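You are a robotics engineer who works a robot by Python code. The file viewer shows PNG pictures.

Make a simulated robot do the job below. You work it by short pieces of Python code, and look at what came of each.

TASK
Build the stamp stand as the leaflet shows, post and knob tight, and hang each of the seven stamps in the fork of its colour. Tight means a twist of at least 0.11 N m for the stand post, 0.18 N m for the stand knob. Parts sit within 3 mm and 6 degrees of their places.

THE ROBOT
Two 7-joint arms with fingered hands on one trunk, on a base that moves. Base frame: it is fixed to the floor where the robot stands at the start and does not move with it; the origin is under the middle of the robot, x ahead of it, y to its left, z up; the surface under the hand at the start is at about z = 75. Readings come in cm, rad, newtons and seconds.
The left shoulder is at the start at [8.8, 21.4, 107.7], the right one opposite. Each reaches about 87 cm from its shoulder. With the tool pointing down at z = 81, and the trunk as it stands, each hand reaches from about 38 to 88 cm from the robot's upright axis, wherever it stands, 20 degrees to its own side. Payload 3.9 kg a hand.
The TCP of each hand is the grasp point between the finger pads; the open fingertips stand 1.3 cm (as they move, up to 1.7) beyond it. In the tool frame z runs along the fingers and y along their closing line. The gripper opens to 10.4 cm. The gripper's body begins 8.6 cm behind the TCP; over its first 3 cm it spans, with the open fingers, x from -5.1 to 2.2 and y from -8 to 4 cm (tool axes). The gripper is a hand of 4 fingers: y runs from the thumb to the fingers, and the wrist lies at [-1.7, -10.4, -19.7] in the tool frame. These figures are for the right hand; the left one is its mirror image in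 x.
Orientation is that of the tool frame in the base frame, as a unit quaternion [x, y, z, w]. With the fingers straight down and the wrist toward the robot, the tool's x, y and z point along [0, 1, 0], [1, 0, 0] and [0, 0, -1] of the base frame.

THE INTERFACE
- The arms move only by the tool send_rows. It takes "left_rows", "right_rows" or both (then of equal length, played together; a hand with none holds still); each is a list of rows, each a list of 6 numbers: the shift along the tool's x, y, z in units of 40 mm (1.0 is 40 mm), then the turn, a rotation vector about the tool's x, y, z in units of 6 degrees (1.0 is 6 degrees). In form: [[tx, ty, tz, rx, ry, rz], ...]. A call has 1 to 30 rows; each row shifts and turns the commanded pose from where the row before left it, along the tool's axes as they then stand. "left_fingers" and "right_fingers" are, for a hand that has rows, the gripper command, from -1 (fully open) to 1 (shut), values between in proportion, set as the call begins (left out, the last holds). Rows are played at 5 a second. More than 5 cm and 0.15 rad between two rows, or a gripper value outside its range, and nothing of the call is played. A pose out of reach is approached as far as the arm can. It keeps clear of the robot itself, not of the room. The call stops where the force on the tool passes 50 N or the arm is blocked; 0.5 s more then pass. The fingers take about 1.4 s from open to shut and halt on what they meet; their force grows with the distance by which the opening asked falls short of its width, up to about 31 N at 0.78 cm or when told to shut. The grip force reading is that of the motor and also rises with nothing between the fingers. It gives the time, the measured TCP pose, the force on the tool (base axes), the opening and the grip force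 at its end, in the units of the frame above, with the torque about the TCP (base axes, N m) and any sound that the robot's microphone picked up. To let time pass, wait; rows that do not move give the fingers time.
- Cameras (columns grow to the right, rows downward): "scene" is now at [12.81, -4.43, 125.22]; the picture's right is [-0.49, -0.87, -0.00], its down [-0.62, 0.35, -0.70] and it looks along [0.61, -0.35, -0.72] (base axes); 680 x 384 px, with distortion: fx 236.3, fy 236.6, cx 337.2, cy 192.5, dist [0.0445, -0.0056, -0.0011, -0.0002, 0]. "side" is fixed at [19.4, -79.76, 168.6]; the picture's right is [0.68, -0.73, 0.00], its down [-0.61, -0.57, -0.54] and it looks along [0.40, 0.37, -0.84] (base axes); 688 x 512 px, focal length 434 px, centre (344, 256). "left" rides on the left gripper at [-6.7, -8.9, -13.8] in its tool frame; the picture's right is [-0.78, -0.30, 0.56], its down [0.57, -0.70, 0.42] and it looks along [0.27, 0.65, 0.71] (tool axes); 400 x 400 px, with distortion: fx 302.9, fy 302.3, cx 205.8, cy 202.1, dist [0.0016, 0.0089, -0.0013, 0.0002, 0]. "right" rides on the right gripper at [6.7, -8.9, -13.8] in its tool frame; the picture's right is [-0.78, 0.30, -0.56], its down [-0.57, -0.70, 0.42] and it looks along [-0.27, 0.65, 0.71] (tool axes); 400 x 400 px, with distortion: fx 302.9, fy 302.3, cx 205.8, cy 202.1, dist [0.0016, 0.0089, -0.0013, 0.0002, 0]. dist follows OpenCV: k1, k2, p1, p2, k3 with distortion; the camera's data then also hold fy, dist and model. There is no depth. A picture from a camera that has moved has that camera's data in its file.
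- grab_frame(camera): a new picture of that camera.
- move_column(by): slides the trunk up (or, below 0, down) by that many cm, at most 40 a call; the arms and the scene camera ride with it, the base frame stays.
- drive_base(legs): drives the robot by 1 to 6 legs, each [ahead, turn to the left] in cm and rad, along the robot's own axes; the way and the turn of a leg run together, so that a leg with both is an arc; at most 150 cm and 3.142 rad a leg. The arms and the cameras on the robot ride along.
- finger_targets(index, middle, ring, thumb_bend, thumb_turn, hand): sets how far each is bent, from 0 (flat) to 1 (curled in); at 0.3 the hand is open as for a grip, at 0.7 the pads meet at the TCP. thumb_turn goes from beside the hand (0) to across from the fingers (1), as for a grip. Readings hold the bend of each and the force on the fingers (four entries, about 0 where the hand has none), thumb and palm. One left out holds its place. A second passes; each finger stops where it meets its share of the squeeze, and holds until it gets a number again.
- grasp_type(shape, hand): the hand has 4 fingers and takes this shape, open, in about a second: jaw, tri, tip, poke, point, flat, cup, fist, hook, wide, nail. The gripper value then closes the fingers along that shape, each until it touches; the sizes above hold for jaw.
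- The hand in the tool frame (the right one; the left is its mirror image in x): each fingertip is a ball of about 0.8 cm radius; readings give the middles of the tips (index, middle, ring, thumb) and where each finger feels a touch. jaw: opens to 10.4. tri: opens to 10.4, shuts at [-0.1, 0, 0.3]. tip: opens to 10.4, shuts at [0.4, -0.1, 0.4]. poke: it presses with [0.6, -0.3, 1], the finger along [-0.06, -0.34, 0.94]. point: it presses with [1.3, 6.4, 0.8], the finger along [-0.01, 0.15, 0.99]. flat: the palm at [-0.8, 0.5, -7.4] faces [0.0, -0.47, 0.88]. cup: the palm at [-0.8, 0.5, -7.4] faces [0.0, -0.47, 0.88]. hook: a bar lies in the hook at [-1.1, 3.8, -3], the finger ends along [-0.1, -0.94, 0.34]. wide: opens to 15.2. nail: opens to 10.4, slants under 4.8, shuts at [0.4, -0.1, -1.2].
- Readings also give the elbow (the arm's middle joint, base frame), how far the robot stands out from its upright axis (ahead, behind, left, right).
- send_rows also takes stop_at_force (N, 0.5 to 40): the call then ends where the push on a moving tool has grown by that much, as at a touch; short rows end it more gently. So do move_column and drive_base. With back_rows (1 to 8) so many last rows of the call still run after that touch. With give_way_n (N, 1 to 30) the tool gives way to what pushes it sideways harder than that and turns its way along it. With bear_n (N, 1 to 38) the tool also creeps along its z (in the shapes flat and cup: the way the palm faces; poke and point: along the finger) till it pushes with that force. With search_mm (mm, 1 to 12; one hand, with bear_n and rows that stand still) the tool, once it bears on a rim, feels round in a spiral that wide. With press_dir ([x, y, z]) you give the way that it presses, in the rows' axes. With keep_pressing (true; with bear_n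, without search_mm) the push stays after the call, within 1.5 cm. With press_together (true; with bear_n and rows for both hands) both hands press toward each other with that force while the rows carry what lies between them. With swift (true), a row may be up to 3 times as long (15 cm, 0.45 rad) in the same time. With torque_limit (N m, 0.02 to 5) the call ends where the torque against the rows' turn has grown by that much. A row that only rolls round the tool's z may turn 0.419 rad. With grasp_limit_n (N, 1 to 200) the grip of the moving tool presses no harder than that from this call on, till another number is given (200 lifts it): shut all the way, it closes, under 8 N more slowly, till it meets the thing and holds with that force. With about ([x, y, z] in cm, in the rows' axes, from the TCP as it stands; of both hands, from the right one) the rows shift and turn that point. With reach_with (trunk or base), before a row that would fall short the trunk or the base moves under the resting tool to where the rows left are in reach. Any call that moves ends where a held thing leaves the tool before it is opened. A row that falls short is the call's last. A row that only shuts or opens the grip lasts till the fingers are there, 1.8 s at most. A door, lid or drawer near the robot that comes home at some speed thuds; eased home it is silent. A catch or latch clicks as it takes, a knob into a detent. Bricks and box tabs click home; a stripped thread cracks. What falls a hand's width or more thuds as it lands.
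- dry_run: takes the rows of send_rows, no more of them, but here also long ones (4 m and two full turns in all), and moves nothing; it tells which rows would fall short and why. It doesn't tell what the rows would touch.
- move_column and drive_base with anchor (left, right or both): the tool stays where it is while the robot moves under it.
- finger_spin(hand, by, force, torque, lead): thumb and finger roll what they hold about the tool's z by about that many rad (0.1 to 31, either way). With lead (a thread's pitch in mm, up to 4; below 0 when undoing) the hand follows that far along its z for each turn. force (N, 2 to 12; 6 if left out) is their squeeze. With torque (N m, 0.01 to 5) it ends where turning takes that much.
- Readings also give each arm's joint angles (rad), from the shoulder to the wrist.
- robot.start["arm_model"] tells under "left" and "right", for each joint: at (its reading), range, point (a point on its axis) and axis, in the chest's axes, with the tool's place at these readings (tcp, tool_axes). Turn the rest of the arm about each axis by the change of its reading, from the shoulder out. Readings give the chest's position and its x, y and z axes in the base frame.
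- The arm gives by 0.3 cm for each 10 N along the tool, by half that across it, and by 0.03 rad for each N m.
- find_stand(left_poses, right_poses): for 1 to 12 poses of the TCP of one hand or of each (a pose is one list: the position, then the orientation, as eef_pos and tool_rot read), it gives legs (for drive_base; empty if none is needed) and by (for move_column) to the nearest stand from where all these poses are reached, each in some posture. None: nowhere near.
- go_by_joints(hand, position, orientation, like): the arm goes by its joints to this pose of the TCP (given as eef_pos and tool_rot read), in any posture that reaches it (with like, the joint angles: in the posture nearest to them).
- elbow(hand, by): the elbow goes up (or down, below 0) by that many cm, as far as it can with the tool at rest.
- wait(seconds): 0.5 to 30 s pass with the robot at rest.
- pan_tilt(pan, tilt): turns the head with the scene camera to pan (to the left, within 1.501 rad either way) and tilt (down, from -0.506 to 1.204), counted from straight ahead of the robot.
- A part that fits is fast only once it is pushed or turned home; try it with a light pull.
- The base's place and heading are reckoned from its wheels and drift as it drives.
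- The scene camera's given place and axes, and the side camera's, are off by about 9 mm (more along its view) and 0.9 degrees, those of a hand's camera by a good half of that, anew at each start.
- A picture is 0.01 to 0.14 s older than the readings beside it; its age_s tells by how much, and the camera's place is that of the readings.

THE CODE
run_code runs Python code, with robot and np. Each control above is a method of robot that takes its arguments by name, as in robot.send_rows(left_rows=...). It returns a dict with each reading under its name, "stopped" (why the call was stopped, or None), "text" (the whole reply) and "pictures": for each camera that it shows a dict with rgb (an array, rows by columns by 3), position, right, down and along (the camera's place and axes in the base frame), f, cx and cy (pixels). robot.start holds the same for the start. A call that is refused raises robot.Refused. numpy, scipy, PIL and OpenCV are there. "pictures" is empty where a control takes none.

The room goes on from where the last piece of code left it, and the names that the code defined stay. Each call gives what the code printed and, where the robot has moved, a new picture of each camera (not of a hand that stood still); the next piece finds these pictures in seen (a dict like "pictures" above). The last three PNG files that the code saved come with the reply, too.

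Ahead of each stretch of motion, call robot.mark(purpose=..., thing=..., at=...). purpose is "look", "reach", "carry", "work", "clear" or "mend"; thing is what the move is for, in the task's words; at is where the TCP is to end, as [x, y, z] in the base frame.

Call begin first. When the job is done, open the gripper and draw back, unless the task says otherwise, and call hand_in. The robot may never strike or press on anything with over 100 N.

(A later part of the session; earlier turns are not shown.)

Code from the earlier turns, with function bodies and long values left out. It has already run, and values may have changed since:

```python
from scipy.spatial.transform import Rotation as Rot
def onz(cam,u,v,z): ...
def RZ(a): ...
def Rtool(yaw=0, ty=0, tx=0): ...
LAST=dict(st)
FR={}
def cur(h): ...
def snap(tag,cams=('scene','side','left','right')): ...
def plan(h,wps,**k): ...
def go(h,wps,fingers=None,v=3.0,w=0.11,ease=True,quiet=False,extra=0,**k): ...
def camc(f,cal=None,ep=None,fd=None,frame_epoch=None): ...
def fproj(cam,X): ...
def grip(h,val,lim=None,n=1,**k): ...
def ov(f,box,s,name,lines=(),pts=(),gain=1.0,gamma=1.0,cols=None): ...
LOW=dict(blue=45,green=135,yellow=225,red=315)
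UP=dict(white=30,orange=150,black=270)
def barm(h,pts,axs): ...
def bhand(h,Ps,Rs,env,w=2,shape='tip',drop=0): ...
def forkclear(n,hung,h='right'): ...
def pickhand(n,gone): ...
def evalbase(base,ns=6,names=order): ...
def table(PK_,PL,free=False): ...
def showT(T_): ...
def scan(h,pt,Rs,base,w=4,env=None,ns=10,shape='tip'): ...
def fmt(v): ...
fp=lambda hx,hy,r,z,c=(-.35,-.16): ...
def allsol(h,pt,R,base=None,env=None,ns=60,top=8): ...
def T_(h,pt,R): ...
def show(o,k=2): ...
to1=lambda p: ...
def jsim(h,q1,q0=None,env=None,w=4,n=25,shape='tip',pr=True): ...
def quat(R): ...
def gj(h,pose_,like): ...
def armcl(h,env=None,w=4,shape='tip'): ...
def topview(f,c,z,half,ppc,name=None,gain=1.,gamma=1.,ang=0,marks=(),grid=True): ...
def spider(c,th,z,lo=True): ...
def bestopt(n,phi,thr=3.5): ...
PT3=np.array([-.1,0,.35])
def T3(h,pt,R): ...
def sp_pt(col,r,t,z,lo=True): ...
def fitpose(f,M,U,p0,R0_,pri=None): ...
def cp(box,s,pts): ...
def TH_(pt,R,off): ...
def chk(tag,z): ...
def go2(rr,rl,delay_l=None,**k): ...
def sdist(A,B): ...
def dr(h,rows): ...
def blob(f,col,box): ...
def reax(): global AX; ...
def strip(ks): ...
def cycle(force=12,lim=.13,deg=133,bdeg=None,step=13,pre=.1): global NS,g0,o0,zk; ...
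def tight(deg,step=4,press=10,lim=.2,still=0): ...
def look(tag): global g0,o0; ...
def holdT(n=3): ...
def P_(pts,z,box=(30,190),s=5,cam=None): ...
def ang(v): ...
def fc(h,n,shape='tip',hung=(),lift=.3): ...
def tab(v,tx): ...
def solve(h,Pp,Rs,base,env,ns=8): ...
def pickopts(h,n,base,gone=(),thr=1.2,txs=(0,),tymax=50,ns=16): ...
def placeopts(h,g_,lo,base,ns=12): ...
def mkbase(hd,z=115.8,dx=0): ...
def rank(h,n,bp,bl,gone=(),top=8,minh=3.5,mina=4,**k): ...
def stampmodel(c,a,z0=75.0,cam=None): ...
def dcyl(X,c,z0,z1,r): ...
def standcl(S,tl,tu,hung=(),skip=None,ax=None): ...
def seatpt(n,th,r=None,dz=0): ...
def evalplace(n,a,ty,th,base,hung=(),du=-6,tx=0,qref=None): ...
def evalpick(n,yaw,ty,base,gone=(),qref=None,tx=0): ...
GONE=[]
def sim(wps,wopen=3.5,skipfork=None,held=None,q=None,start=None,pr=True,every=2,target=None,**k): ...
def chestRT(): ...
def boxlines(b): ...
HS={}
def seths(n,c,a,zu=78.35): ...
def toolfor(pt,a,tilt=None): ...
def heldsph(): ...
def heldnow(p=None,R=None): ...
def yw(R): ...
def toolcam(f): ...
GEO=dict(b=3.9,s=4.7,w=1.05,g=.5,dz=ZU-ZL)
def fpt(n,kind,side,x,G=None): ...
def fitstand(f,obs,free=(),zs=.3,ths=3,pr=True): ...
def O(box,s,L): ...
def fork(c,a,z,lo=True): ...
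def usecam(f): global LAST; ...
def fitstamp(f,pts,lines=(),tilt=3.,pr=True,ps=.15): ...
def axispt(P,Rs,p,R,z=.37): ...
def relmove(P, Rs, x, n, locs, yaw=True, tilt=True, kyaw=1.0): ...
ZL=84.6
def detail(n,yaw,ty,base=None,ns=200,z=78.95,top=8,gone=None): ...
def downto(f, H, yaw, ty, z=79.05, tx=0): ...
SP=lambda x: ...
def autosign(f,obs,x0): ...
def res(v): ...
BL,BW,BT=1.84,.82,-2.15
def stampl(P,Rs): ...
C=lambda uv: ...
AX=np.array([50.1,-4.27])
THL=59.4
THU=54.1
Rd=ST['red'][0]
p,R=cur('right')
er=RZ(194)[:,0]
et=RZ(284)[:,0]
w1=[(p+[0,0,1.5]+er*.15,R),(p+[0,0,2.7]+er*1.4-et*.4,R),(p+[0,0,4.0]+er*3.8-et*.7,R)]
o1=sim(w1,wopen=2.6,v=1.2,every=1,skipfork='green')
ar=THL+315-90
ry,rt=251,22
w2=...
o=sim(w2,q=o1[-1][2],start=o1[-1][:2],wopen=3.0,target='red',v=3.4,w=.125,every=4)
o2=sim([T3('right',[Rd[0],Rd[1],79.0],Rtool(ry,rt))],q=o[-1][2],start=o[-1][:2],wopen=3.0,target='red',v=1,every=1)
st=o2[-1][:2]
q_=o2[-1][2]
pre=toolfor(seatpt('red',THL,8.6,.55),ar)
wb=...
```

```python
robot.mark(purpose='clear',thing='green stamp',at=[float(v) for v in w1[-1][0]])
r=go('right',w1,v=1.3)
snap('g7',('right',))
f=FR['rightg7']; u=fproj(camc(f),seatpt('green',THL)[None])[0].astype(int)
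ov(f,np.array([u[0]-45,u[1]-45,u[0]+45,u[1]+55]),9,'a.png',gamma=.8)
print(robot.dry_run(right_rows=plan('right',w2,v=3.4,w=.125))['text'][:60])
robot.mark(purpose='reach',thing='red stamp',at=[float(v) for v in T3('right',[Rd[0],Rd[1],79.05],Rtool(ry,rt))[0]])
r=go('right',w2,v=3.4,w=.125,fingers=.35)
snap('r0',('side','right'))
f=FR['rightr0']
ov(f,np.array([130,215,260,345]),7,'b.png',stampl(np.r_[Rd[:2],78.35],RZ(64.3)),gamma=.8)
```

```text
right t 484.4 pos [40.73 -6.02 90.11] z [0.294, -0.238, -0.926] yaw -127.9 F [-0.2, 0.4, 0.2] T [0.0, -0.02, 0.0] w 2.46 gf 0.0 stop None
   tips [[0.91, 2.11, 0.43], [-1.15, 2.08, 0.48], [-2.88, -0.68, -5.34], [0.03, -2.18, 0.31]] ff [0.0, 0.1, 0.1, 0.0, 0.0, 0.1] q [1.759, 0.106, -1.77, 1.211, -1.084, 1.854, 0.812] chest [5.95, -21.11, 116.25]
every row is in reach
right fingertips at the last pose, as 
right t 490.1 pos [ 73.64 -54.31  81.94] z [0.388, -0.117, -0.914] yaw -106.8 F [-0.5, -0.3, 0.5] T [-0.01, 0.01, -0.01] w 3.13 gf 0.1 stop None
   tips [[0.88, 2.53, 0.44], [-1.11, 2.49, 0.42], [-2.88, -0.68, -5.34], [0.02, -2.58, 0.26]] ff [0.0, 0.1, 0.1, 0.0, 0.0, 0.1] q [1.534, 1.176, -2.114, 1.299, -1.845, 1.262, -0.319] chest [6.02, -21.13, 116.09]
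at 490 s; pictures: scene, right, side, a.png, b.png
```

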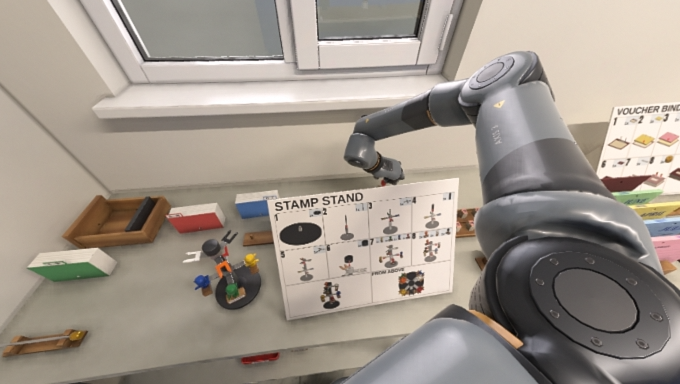

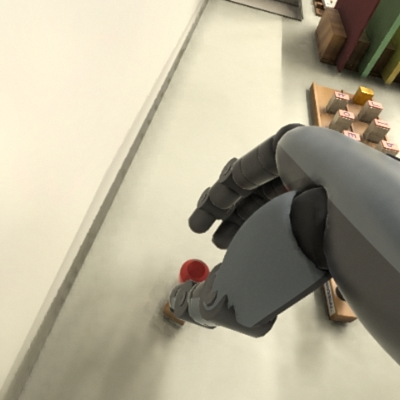

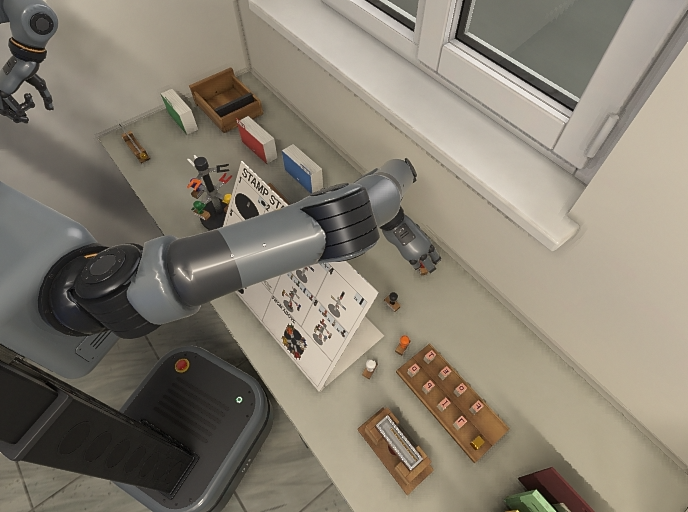

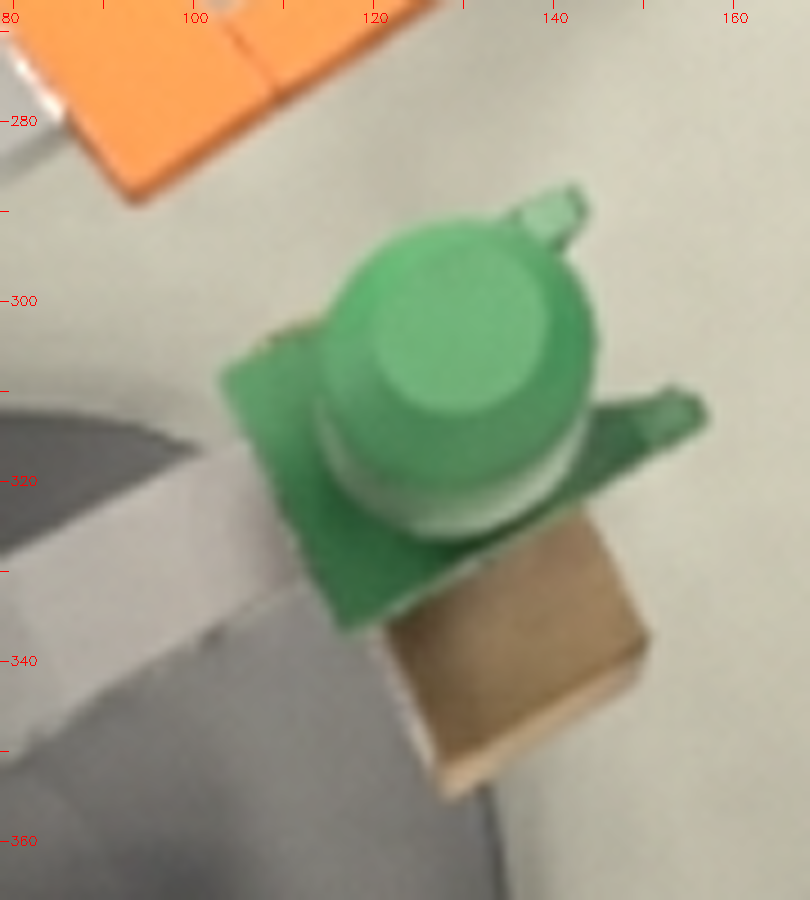

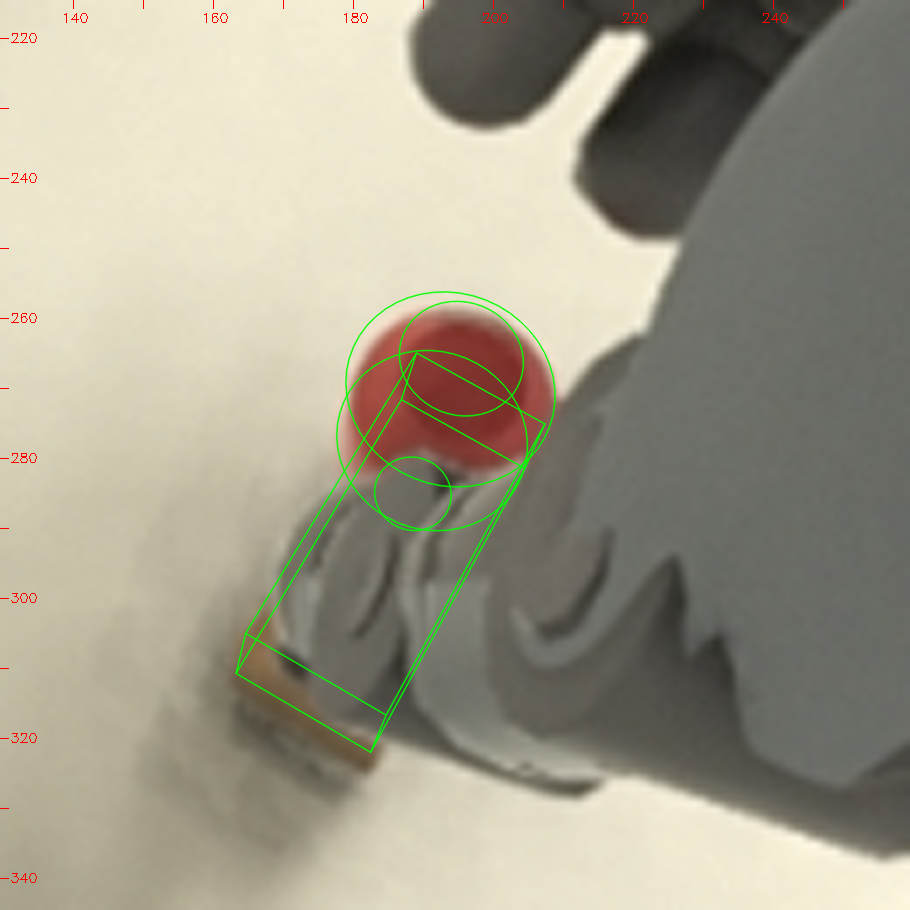

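```python
c=camc(f); m=fproj(c,np.array([[Rd[0],Rd[1],80.1]]))[0]
R1=onz(c,m[0]+.2,m[1]+2.7,80.1); print(R1,Rd,toolcam(f)[0],cur('right')[0])
w2=[downto(f,R1,ry,rt)]
o=sim(w2,wopen=3.0,target='red',v=1.2,pr=False)
r=go('right',w2,v=1.2,fingers=.38)
snap('r1',('right',))
f=FR['rightr1']; pc,Rc=toolcam(f)
ov(f,np.array([145,210,255,325]),8,'a.png',stampl(np.r_[R1[:2],78.35],RZ(64.3)),pts=[pc+Rc@np.array(t) for t in LAST['right_fingertips']],gamma=.8)
print('pinch',pc+Rc@PT3)
```

```text
[ 73.69 -54.32  80.1 ] [ 73.7  -54.51  79.2 ] [ 73.57 -54.18  81.91] [ 73.64 -54.31  81.94]
5 rows; max err 0.01 minq2 1.11 arm 3.4 sill hand 2.8 table stand 31.5 fblack obj 99.0 
right t 491.5 pos [ 73.81 -54.36  79.47] z [0.355, -0.115, -0.928] yaw -108.8 F [0.1, -0.9, -0.6] T [0.01, -0.01, -0.04] w 3.06 gf 0.1 stop None
   tips [[0.84, 2.39, 0.42], [-1.12, 2.37, 0.44], [-2.88, -0.68, -5.34], [0.06, -2.41, 0.36]] ff [0.1, 0.0, 0.1, 0.1, 0.0, 0.0] q [1.464, 1.119, -2.091, 1.197, -1.794, 1.248, -0.346] chest [6.02, -21.14, 116.09]
pinch [ 73.76 -54.29  78.96]
at 491 s; pictures: scene, right, side, a.png
```

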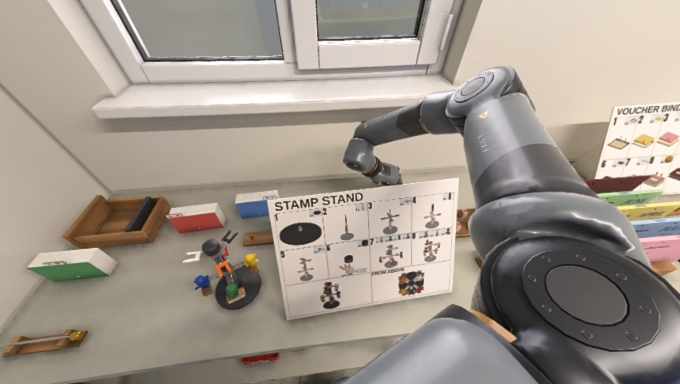

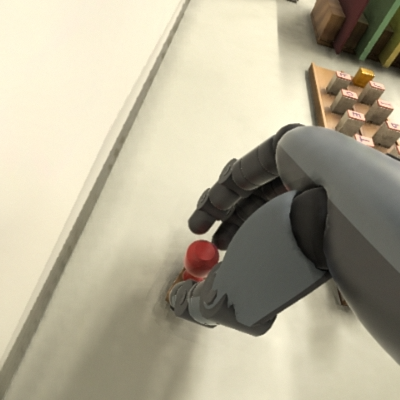

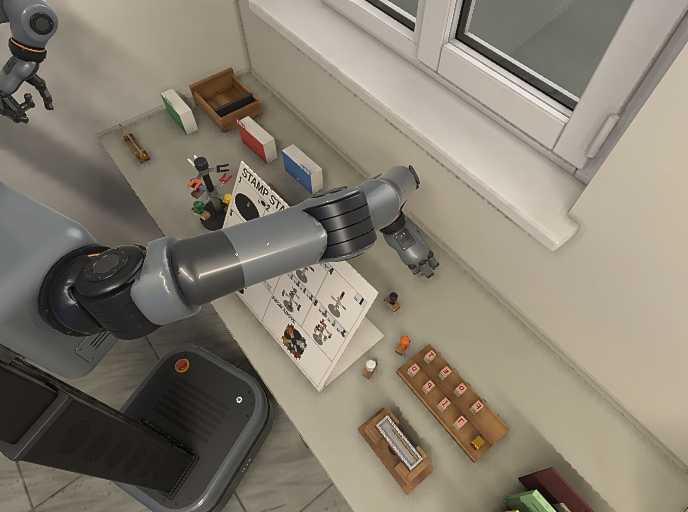

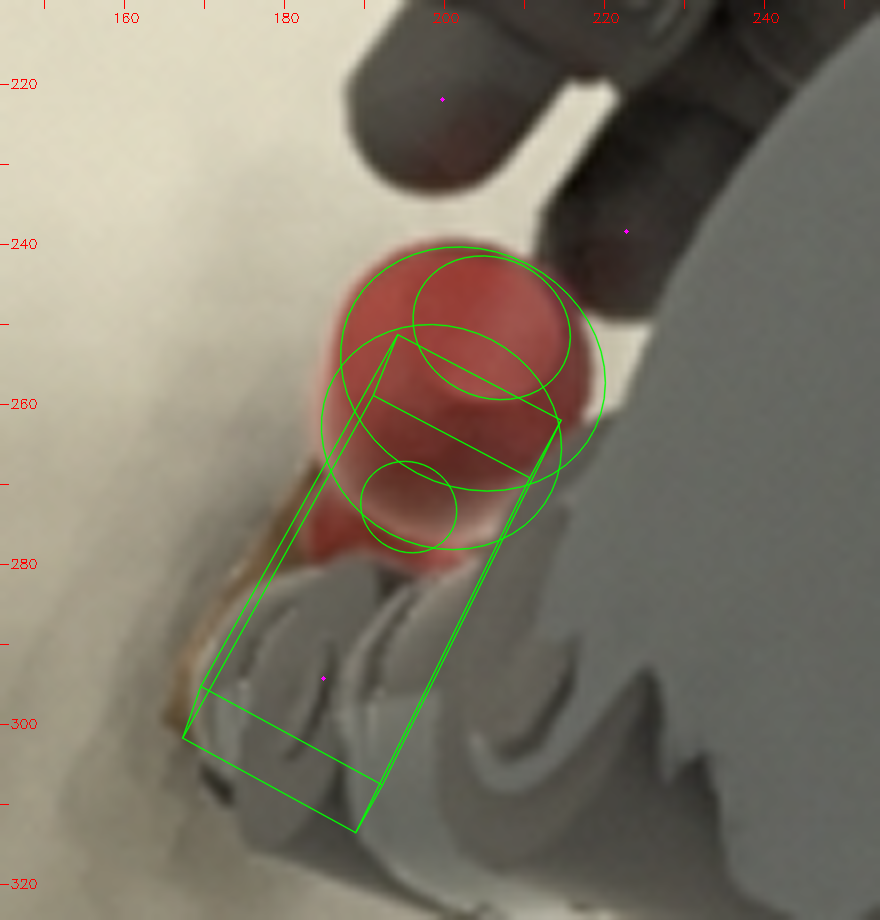

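```python
c=camc(f); m=fproj(c,np.array([[R1[0],R1[1],80.1]]))[0]; R2_=onz(c,m[0]-1.4,m[1]-.7,80.1)
HS['p']=Rc.T@(np.r_[R2_[:2],78.35]-pc); HS['R']=Rc.T@RZ(64.3); HS['n']='red'
r=grip('right',1,7.5,n=6); print(LAST['right_touch'])
snap('r2',('right',))
f=FR['rightr2']; pc,Rc=toolcam(f); print(HS['p'],axispt(*heldnow(pc,Rc),pc,Rc))
ov(f,np.array([150,225,240,325]),9,'a.png',stampl(*heldnow(pc,Rc)),gamma=.7)
ov(f,np.array([150,225,240,325]),9,'b.png',gamma=.7)
```

```text
right t 493.5 pos [ 73.58 -54.39  79.5 ] z [0.359, -0.117, -0.926] yaw -108.8 F [0.1, 0.1, 0.5] T [-0.01, -0.04, 0.0] w 0.97 gf 5.1 stop None
   tips [[0.81, 1.22, 0.52], [-1.08, 1.3, 0.4], [-3.0, -0.61, -6.2], [0.02, -1.62, 0.24]] ff [4.6, 1.8, 0.1, 0.1, 6.4, 0.0] q [1.466, 1.119, -2.093, 1.199, -1.798, 1.25, -0.342] chest [6.02, -21.13, 116.09]
[[0.47, 0.74, 0.41], [-0.82, 0.79, 0.41], None, [-0.01, -0.92, 0.4]]
[-0.31  0.07  0.93] [-0.08  0.06  0.37]
at 494 s; pictures: scene, right, side, a.png, b.png
```

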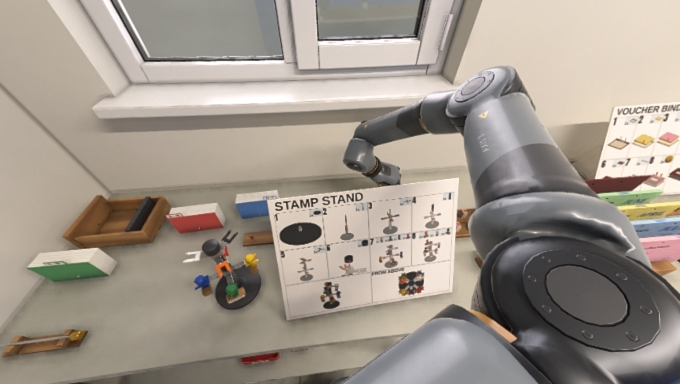

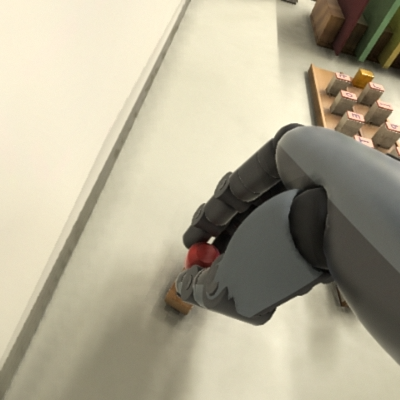

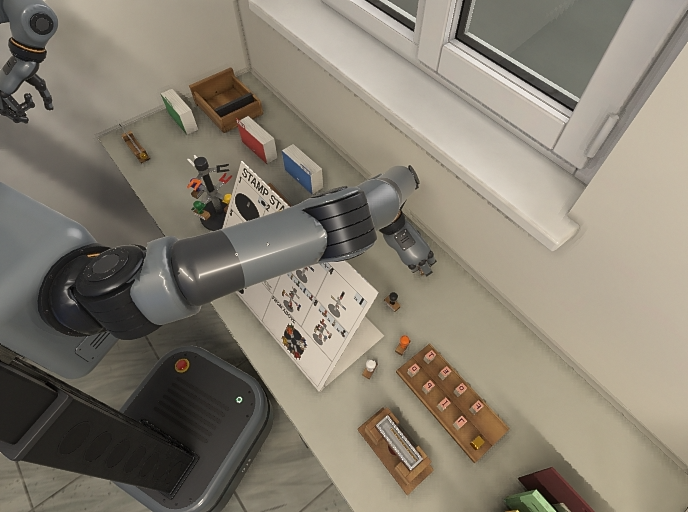

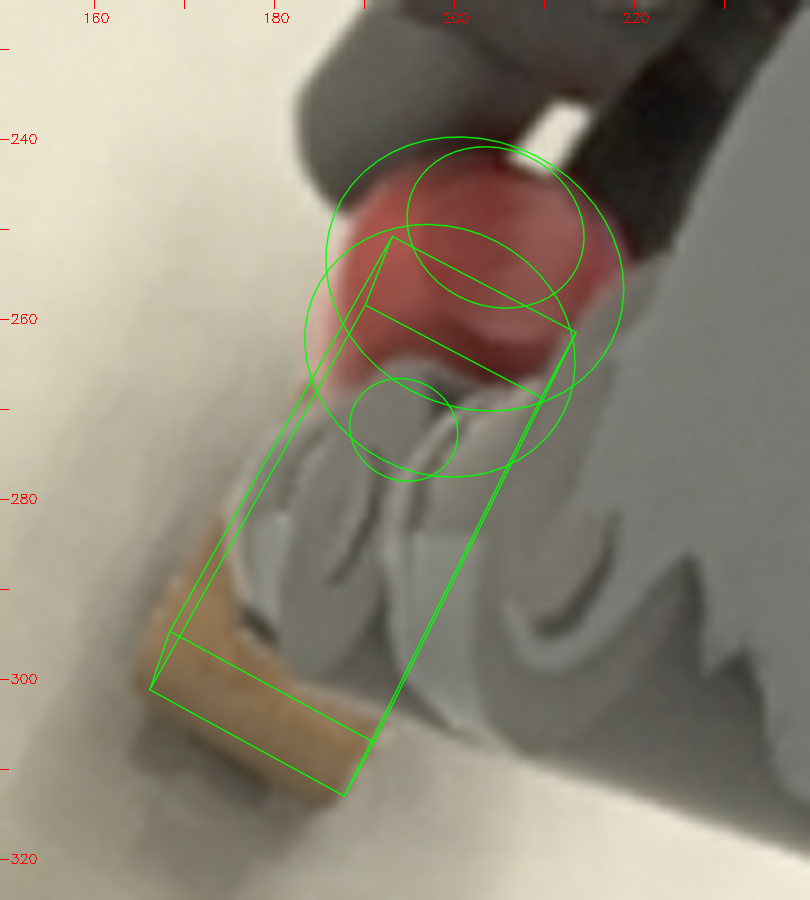

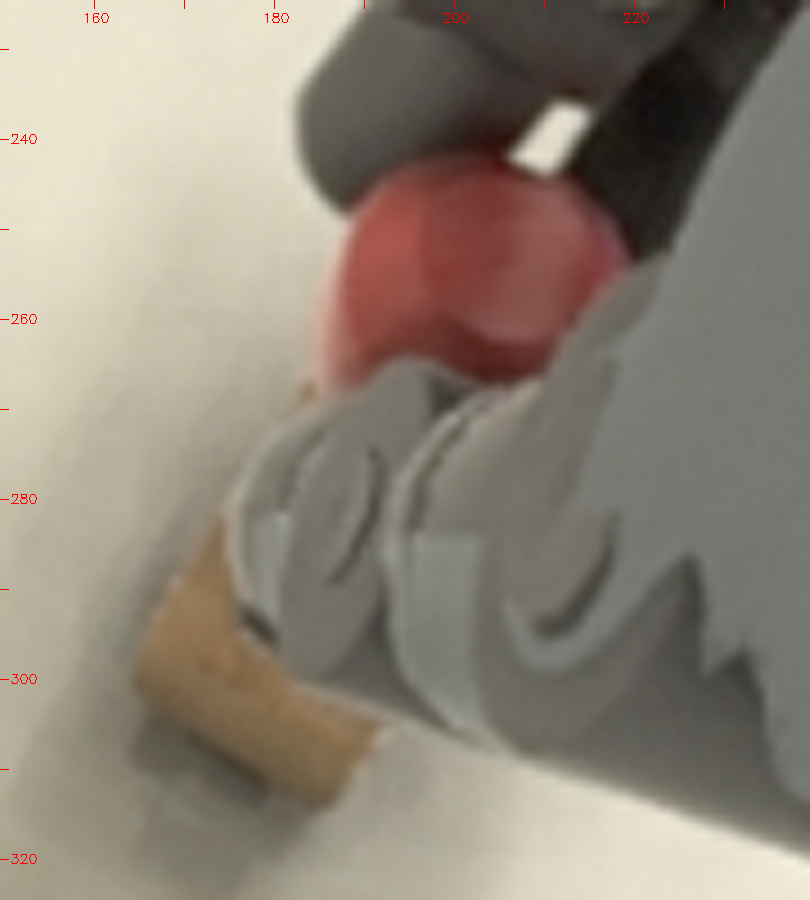

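```python
TC=(pc,Rc); C=lambda uv: cp((150,225),9,[uv])[0]
print(np.round([fproj(camc(f),(heldnow(*TC)[1]@np.array(m)+heldnow(*TC)[0])[None])[0] for m in [(BL,BW,-3.35),(BL,-BW,-3.35)]]))
P,Rs=fitstamp(f,[((0,0,1.75),C((510,253))),((BL,-BW,-3.35),C((131,682))),((BL,BW,-3.35),C((326,810)))],[((-BL,-BW,BT),(BL,-BW,BT),C((215,520))),((-BL,-BW,BT),(BL,-BW,BT),C((303,383)))],ps=.1,tilt=4)
a_=np.degrees(np.arctan2(Rs[1,0],Rs[0,0])); print(P,Rs[:,2],a_,axispt(P,Rs,*TC))
HS['p']=Rc.T@(P-pc); HS['R']=Rc.T@Rs; GONE.append('red')
p,R=cur('right')
Rpre=RZ(((ar-a_+90)%180-90)-90*0)@R
# keep the hand's lean as it is, turn only about the vertical
da=(ar-a_)%180-180; Rpre=RZ(da)@R; pre=(seatpt('red',THL,8.6,.6)-Rpre@HS['p'],Rpre); print(pre[0],yw(Rpre))
wb=[(p+[-.8,0,2.4],Rtool(ry+2,rt+2)),(np.array([69,-52,87.5]),Rtool(256,25)),(np.array([64.5,-44,97.]),Rtool(243,16)),(np.array([61,-31,104.]),Rtool(203,8)),(np.array([60.5,-17,103.5]),Rtool(150,6)),(np.array([61.3,-6,95.]),Rtool(116,12)),(np.array([60.2,-2,89.]),Rtool(yw(Rpre)-1,19)),pre]
ob=sim(wb,wopen=1.2,held=heldsph(),v=3.4,w=.135,every=7)
print(robot.dry_run(right_rows=plan('right',wb,v=3.4,w=.135)[:30])['text'][:200])
```

```text
[[188. 313.]
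 [166. 301.]]
dP [-0.01  0.12 -0.  ] dR [-1.5 -2.3 -1.2] sd [0.02 0.04 0.09] [0.5 0.5 0.9] res [-0.4 -0.6 -0.4  1.1 -1.3 -2.   1.7  0.2]
[ 73.82 -54.28  78.5 ] [-0.04  0.03  1.  ] 63.09458281203921 [-0.16 -0.05  0.37]
[58.43 -2.08 86.18] 112.47568523231784
[ 73.3 -54.4  80.6] [ 1.5   1.15 -2.1   1.26 -1.82  1.26 -0.32] e0.0 arm 3.7 sill hand 4.0 table st 31.4 fblack obj 8.4 wall
[ 64.4 -43.7  97.2] [ 1.87  1.29 -2.03  1.63 -1.56  1.76 -0.19] e0.0 arm 10.4 leaf hand 6.1 leaf st 29.0 fblack obj 12.5 leaf
[ 60.8 -27.4 104. ] [ 1.85  0.95 -1.96  1.2  -0.78  1.94  0.59] e0.0 arm 9.7 wall hand 5.0 leaf st 20.3 fblack obj 5.4 leaf
[ 60.8 -12.8 101.6] [ 1.77  0.78 -1.93  1.09 -0.38  1.49  1.42] e0.0 arm 8.1 sill hand 6.0 leaf st 10.0 fblack obj 6.9 leaf
[58.4 -2.1 86.2] [ 1.51  0.35 -2.02  0.7  -0.21  1.27  1.76] e0.0 arm 6.0 leaf hand 7.0 leaf st 0.7 fred obj 1.2 fred
29 rows; max err 0.02 minq2 0.35 arm 3.7 sill hand 3.5 sill stand 0.7 fred obj 1.2 fred
every row is in reach
right fingertips at the last pose, as now bent (base frame): [[57.4, -1.3, 85.9], [59.0, -0.6, 85.3], [63.7, -0.8, 90.7], [59.2, -3.6, 85.8]]
at 494 s; pictures: scene, side
```

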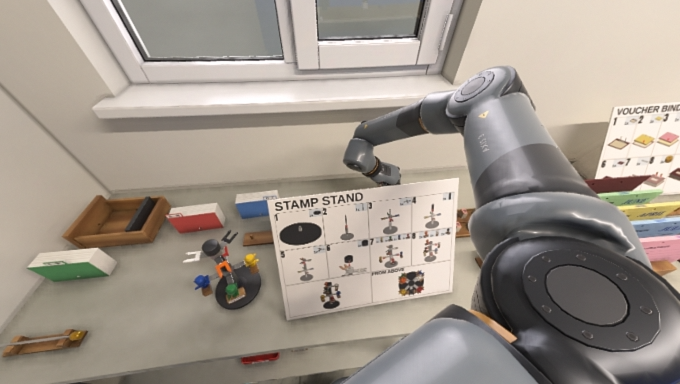

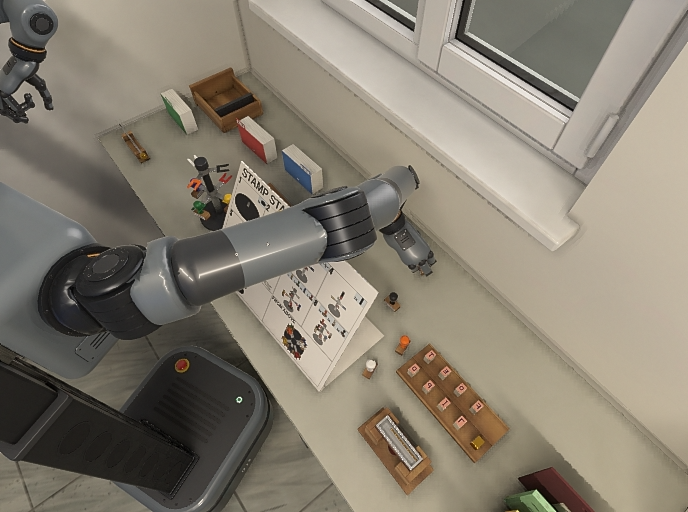

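```python
robot.mark(purpose='carry',thing='red stamp',at=[float(v) for v in seatpt('red',THL,5.3,.3)-Rpre@HS['p']])
r=go('right',wb,v=3.4,w=.135)
print(LAST['right_touch'])
snap('r3',('scene','side','right'))
f=FR['rightr3']; P,Rs=heldnow(*toolcam(f))
x=np.r_[AX,ZL,THL,THU]
ov(f,np.array([110,205,230,325]),8,'a.png',gamma=.7)
ov(f,np.array([0,40,240,340]),4,'b.png',gamma=.9)
ov(f,np.array([0,40,240,340]),4,'c.png',SP(x)+stampl(P,Rs),gamma=.8)
```

```text
right t 499.7 pos [58.75 -2.15 86.13] z [-0.351, -0.149, -0.925] yaw 112.4 F [-0.4, -0.1, 0.3] T [0.02, 0.0, 0.01] w 0.89 gf 8.0 stop None
   tips [[0.81, 1.22, 0.52], [-1.08, 1.3, 0.4], [-3.0, -0.49, -6.39], [0.04, -1.56, 0.24]] ff [6.0, 3.0, 0.0, 0.1, 8.1, 0.0] q [1.482, 0.335, -1.977, 0.653, -0.25, 1.302, 1.763] chest [5.94, -21.19, 116.22]
[[0.53, 0.7, 0.41], [-0.79, 0.86, 0.52], None, [0.05, -0.97, 0.28]]
at 500 s; pictures: scene, right, side, a.png, b.png, c.png
```

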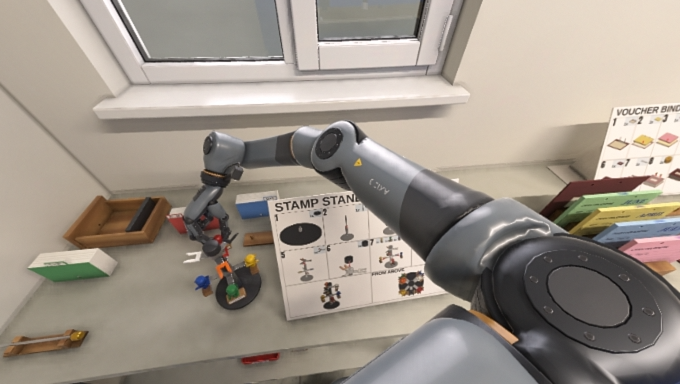

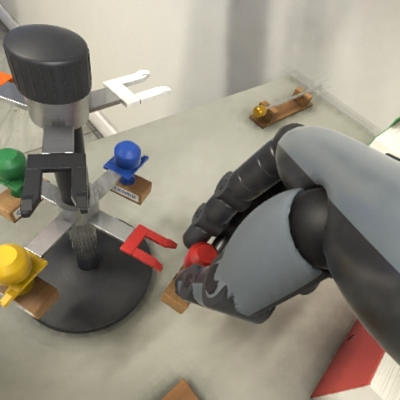

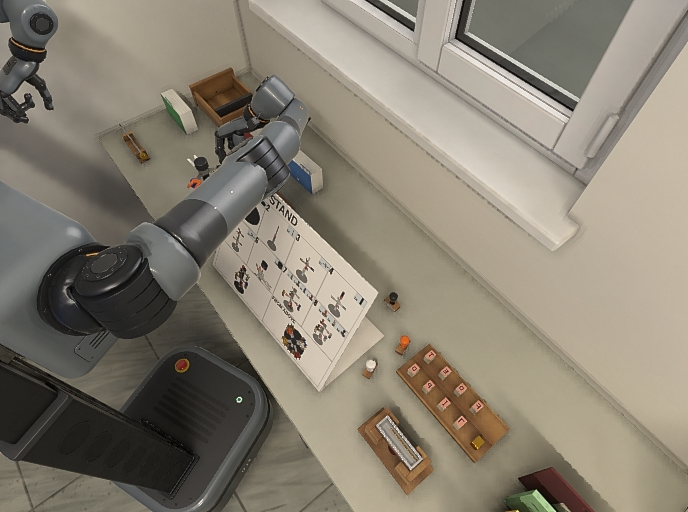

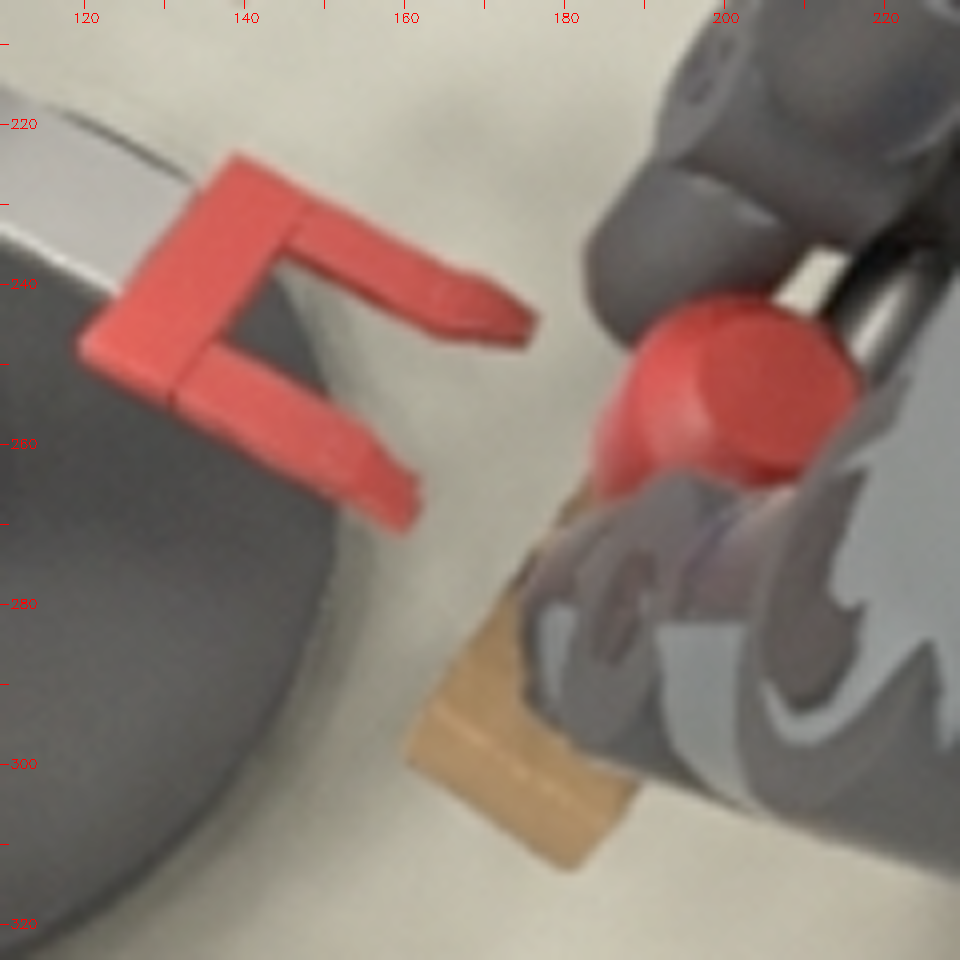

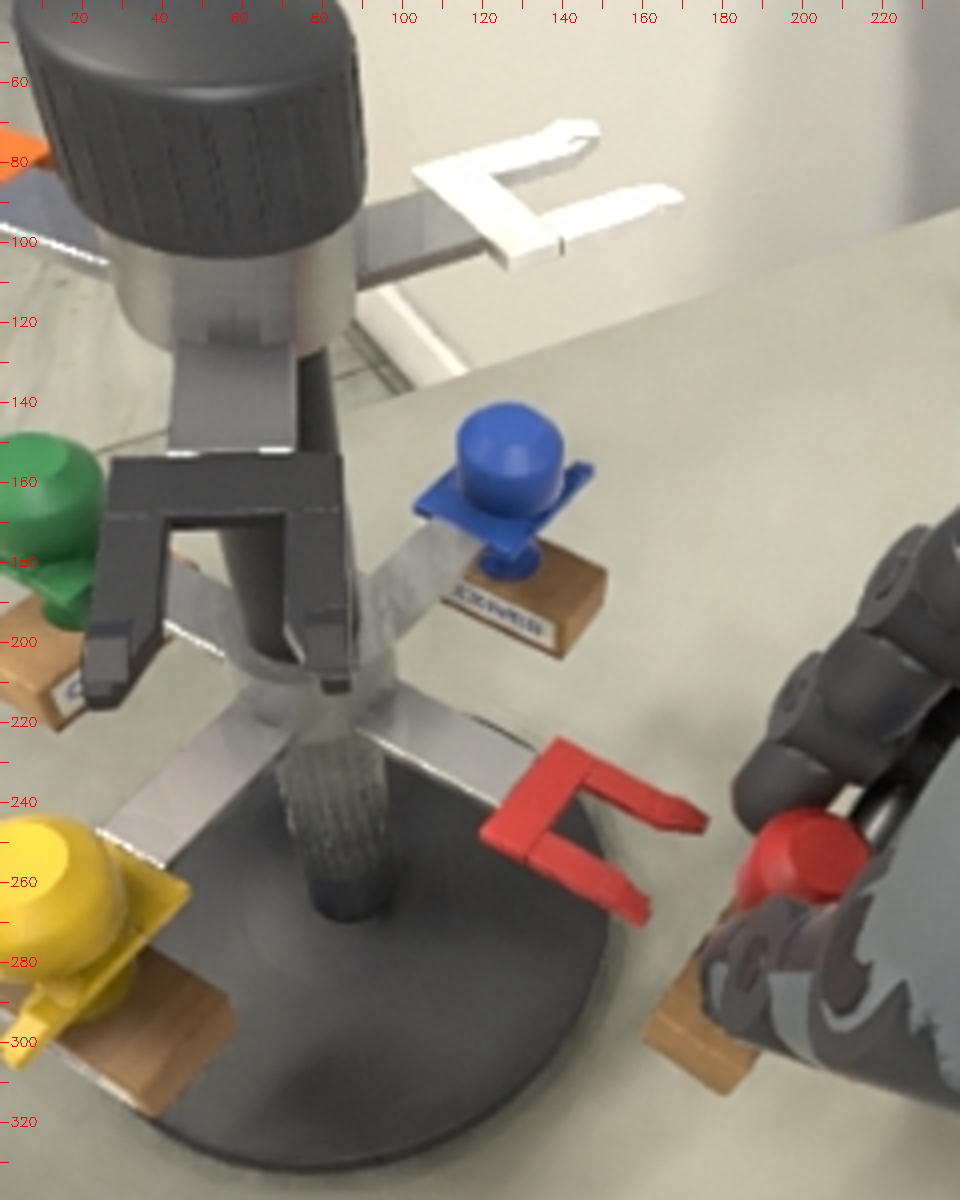

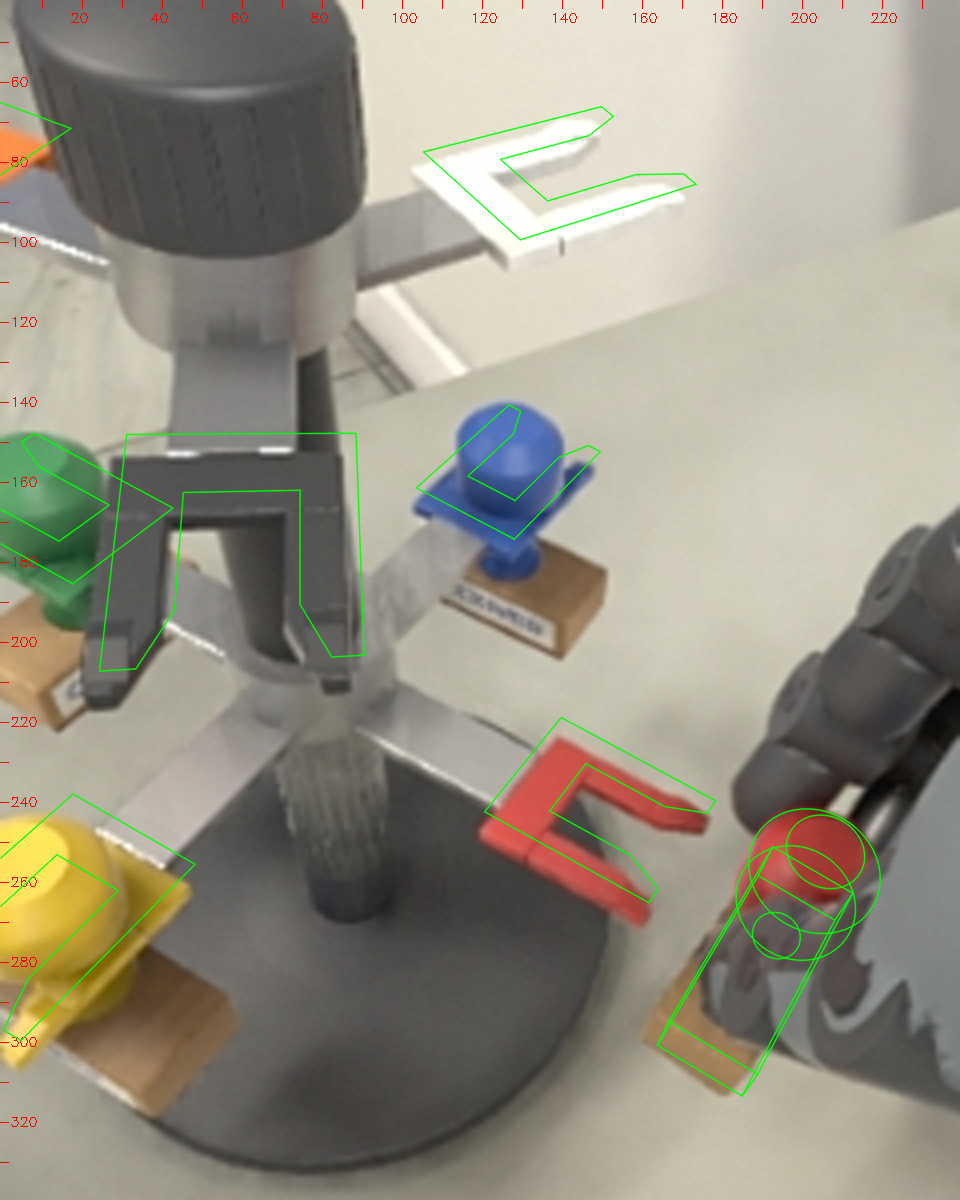

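```python
obs=O((110,205),8,[('red','b',1,(237,152)),('red','b',-1,(80,343)),('red','s',1,(314,195)),('red','s',-1,(171,393)),('red','sg',-1,(213,340)),('red','sg',1,(282,243))])
obs+=O((0,40),4,[('black','b',1,(342,452)),('black','b',-1,(112,458)),('black','s',1,(344,509)),('black','s',-1,(104,517)),('white','b',1,(412,171)),('white','b',-1,(509,258)),('white','s',-1,(562,238)),('blue','b',1,(415,503)),('blue','b',-1,(512,552)),('yellow','b',1,(191,886))])
x0=x.copy(); x0[2]-=.2; x0[1]-=.15
obs=autosign(f,obs,x0); print([o[:3] for o in obs]); x=fitstand(f,obs); TC=toolcam(f); C=lambda uv: cp((110,205),8,[uv])[0]
P,Rs=fitstamp(f,[((0,0,1.75),C((776,393))),((BL,-BW,-3.35),C((403,760))),((BL,BW,-3.35),C((571,875))),((BL,-BW,BT),C((432,706))),((BL,BW,BT),C((606,827)))],[((-BL,-BW,BT),(BL,-BW,BT),C((585,485)))],ps=.08,tilt=5)
F_=RZ(x[3]+315).T
print(F_@(P-x[:3]),F_@Rs[:,2],F_@Rs[:,0],axispt(P,Rs,*TC))
print([ (F_@(TC[0]+TC[1]@np.array(t)-x[:3])).round(2) for t in LAST['right_fingertips']])
ov(f,np.array([110,205,230,325]),8,'a.png',stampl(P,Rs)+SP(x),gamma=.7)
```

```text
[('red', 'b', 1), ('red', 'b', -1), ('red', 's', 1), ('red', 's', -1), ('red', 'sg', -1), ('red', 'sg', 1), ('black', 'b', 1), ('black', 'b', -1), ('black', 's', 1), ('black', 's', -1), ('white', 'b', 1), ('white', 'b', -1), ('white', 's', -1), ('blue', 'b', 1), ('blue', 'b', -1), ('yellow', 'b', 1)]
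x [50.26 -4.54 84.55 59.45 54.06] sd [0.02 0.02 0.02 0.17 0.17] res [-0.7 -0.6 -0.4 -0.4  0.4 -0.2 -0.4 -0.3 -0.6 -0.3 -0.1 -0.2  0.6  0.9 -0.1  0.   0.5  1.   0.   0.5  0.8 -1.   0.9 -0.4  1.   0.3 -1.2 -0.5 -0.7  0.2 -1.4
 -0.3]
dP [-0.01 -0.06 -0.01] dR [-1.7  2.3 -2.6] sd [0.02 0.03 0.07] [0.5 0.5 0.7] res [ 0.1 -0.7  0.5 -0.4 -0.7 -1.1  0.3  1.3 -0.3  0.5  0.3]
[8.83 0.14 0.51] [0.1  0.01 0.99] [-0.05 -1.    0.01] [-0.15 -0.1   0.37]
[array([7.77, 1.32, 1.32]), array([9.54, 1.64, 0.72]), array([14.09,  0.48,  6.28]), array([ 8.96, -1.32,  1.3 ])]
at 500 s; pictures: a.png
```

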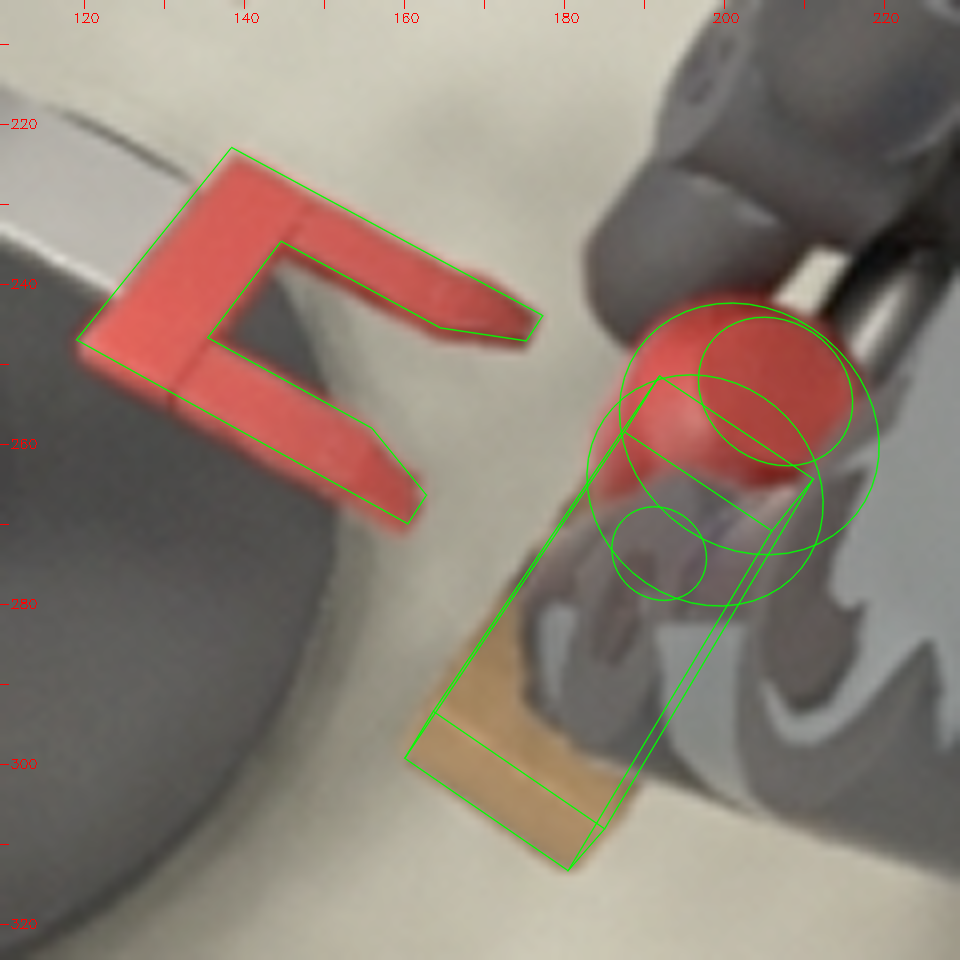

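```python
def relmove(P,Rs,x,n,locs,tilt=0.,kyaw=1.):
    lo=n in LOW; phi=(LOW[n]+x[3]) if lo else (UP[n]+x[4]); c0=np.r_[x[:2],x[2]+(0 if lo else GEO['dz'])]
    a=np.degrees(np.arctan2(Rs[1,0],Rs[0,0])); da=((phi-90-a+90)%180-90)*kyaw
    v=np.cross(Rs[:,2],[0,0,1]); D=RZ(da)@Rot.from_rotvec(v*float(tilt)).as_matrix()
    print('turn %.1f tilt %.1f'%(da,np.degrees(np.linalg.norm(v))))
    p,R=cur('right'); pc,Rc=TC; o=P-pc
    return [(p+o+(c0+RZ(phi)@np.array(l)-P)-D@o,D@R) for l in locs]
HS['p']=TC[1].T@(P-TC[0]); HS['R']=TC[1].T@Rs
w=relmove(P,Rs,x,'red',[(7.8,0,.55),(6.45,0,.52)],tilt=.55,kyaw=.9)
o=sim(w+relmove(P,Rs,x,'red',[(5.3,0,.3)],tilt=.55,kyaw=.9),wopen=2.6,skipfork='red',v=.8,pr=False)
r=go('right',w,v=.8,stop_at_force=3.5)
print(LAST['right_touch'])
snap('r4',('right',))
f=FR['rightr4']; P,Rs=heldnow(*toolcam(f))
ov(f,np.array([110,205,230,325]),8,'a.png',gamma=.7)
ov(f,np.array([0,40,240,340]),4,'b.png',gamma=.9)
print(F_@(P-x[:3]))
```

```text
turn 2.5 tilt 5.8
turn 2.5 tilt 5.8
7 rows; max err 0.01 minq2 0.35 arm 5.6 leaf hand 3.5 leaf stand 1.8 fwhite obj 99.0 
right t 501.3 pos [56.45 -2.77 86.  ] z [-0.292, -0.151, -0.944] yaw 114.9 F [0.0, 0.5, -0.2] T [0.04, -0.01, 0.0] w 0.89 gf 7.2 stop None
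   tips [[0.81, 1.22, 0.52], [-1.08, 1.3, 0.4], [-3.0, -0.49, -6.39], [0.04, -1.56, 0.24]] ff [5.8, 3.0, 0.1, 0.0, 8.1, 0.0] q [1.525, 0.459, -1.951, 0.923, -0.325, 1.154, 1.77] chest [5.92, -21.2, 116.22]
[[0.51, 0.79, 0.4], [-0.75, 0.75, 0.52], None, [-0.15, -1.03, 0.32]]
[6.4  0.11 0.61]
at 501 s; pictures: scene, right, side, a.png, b.png
```

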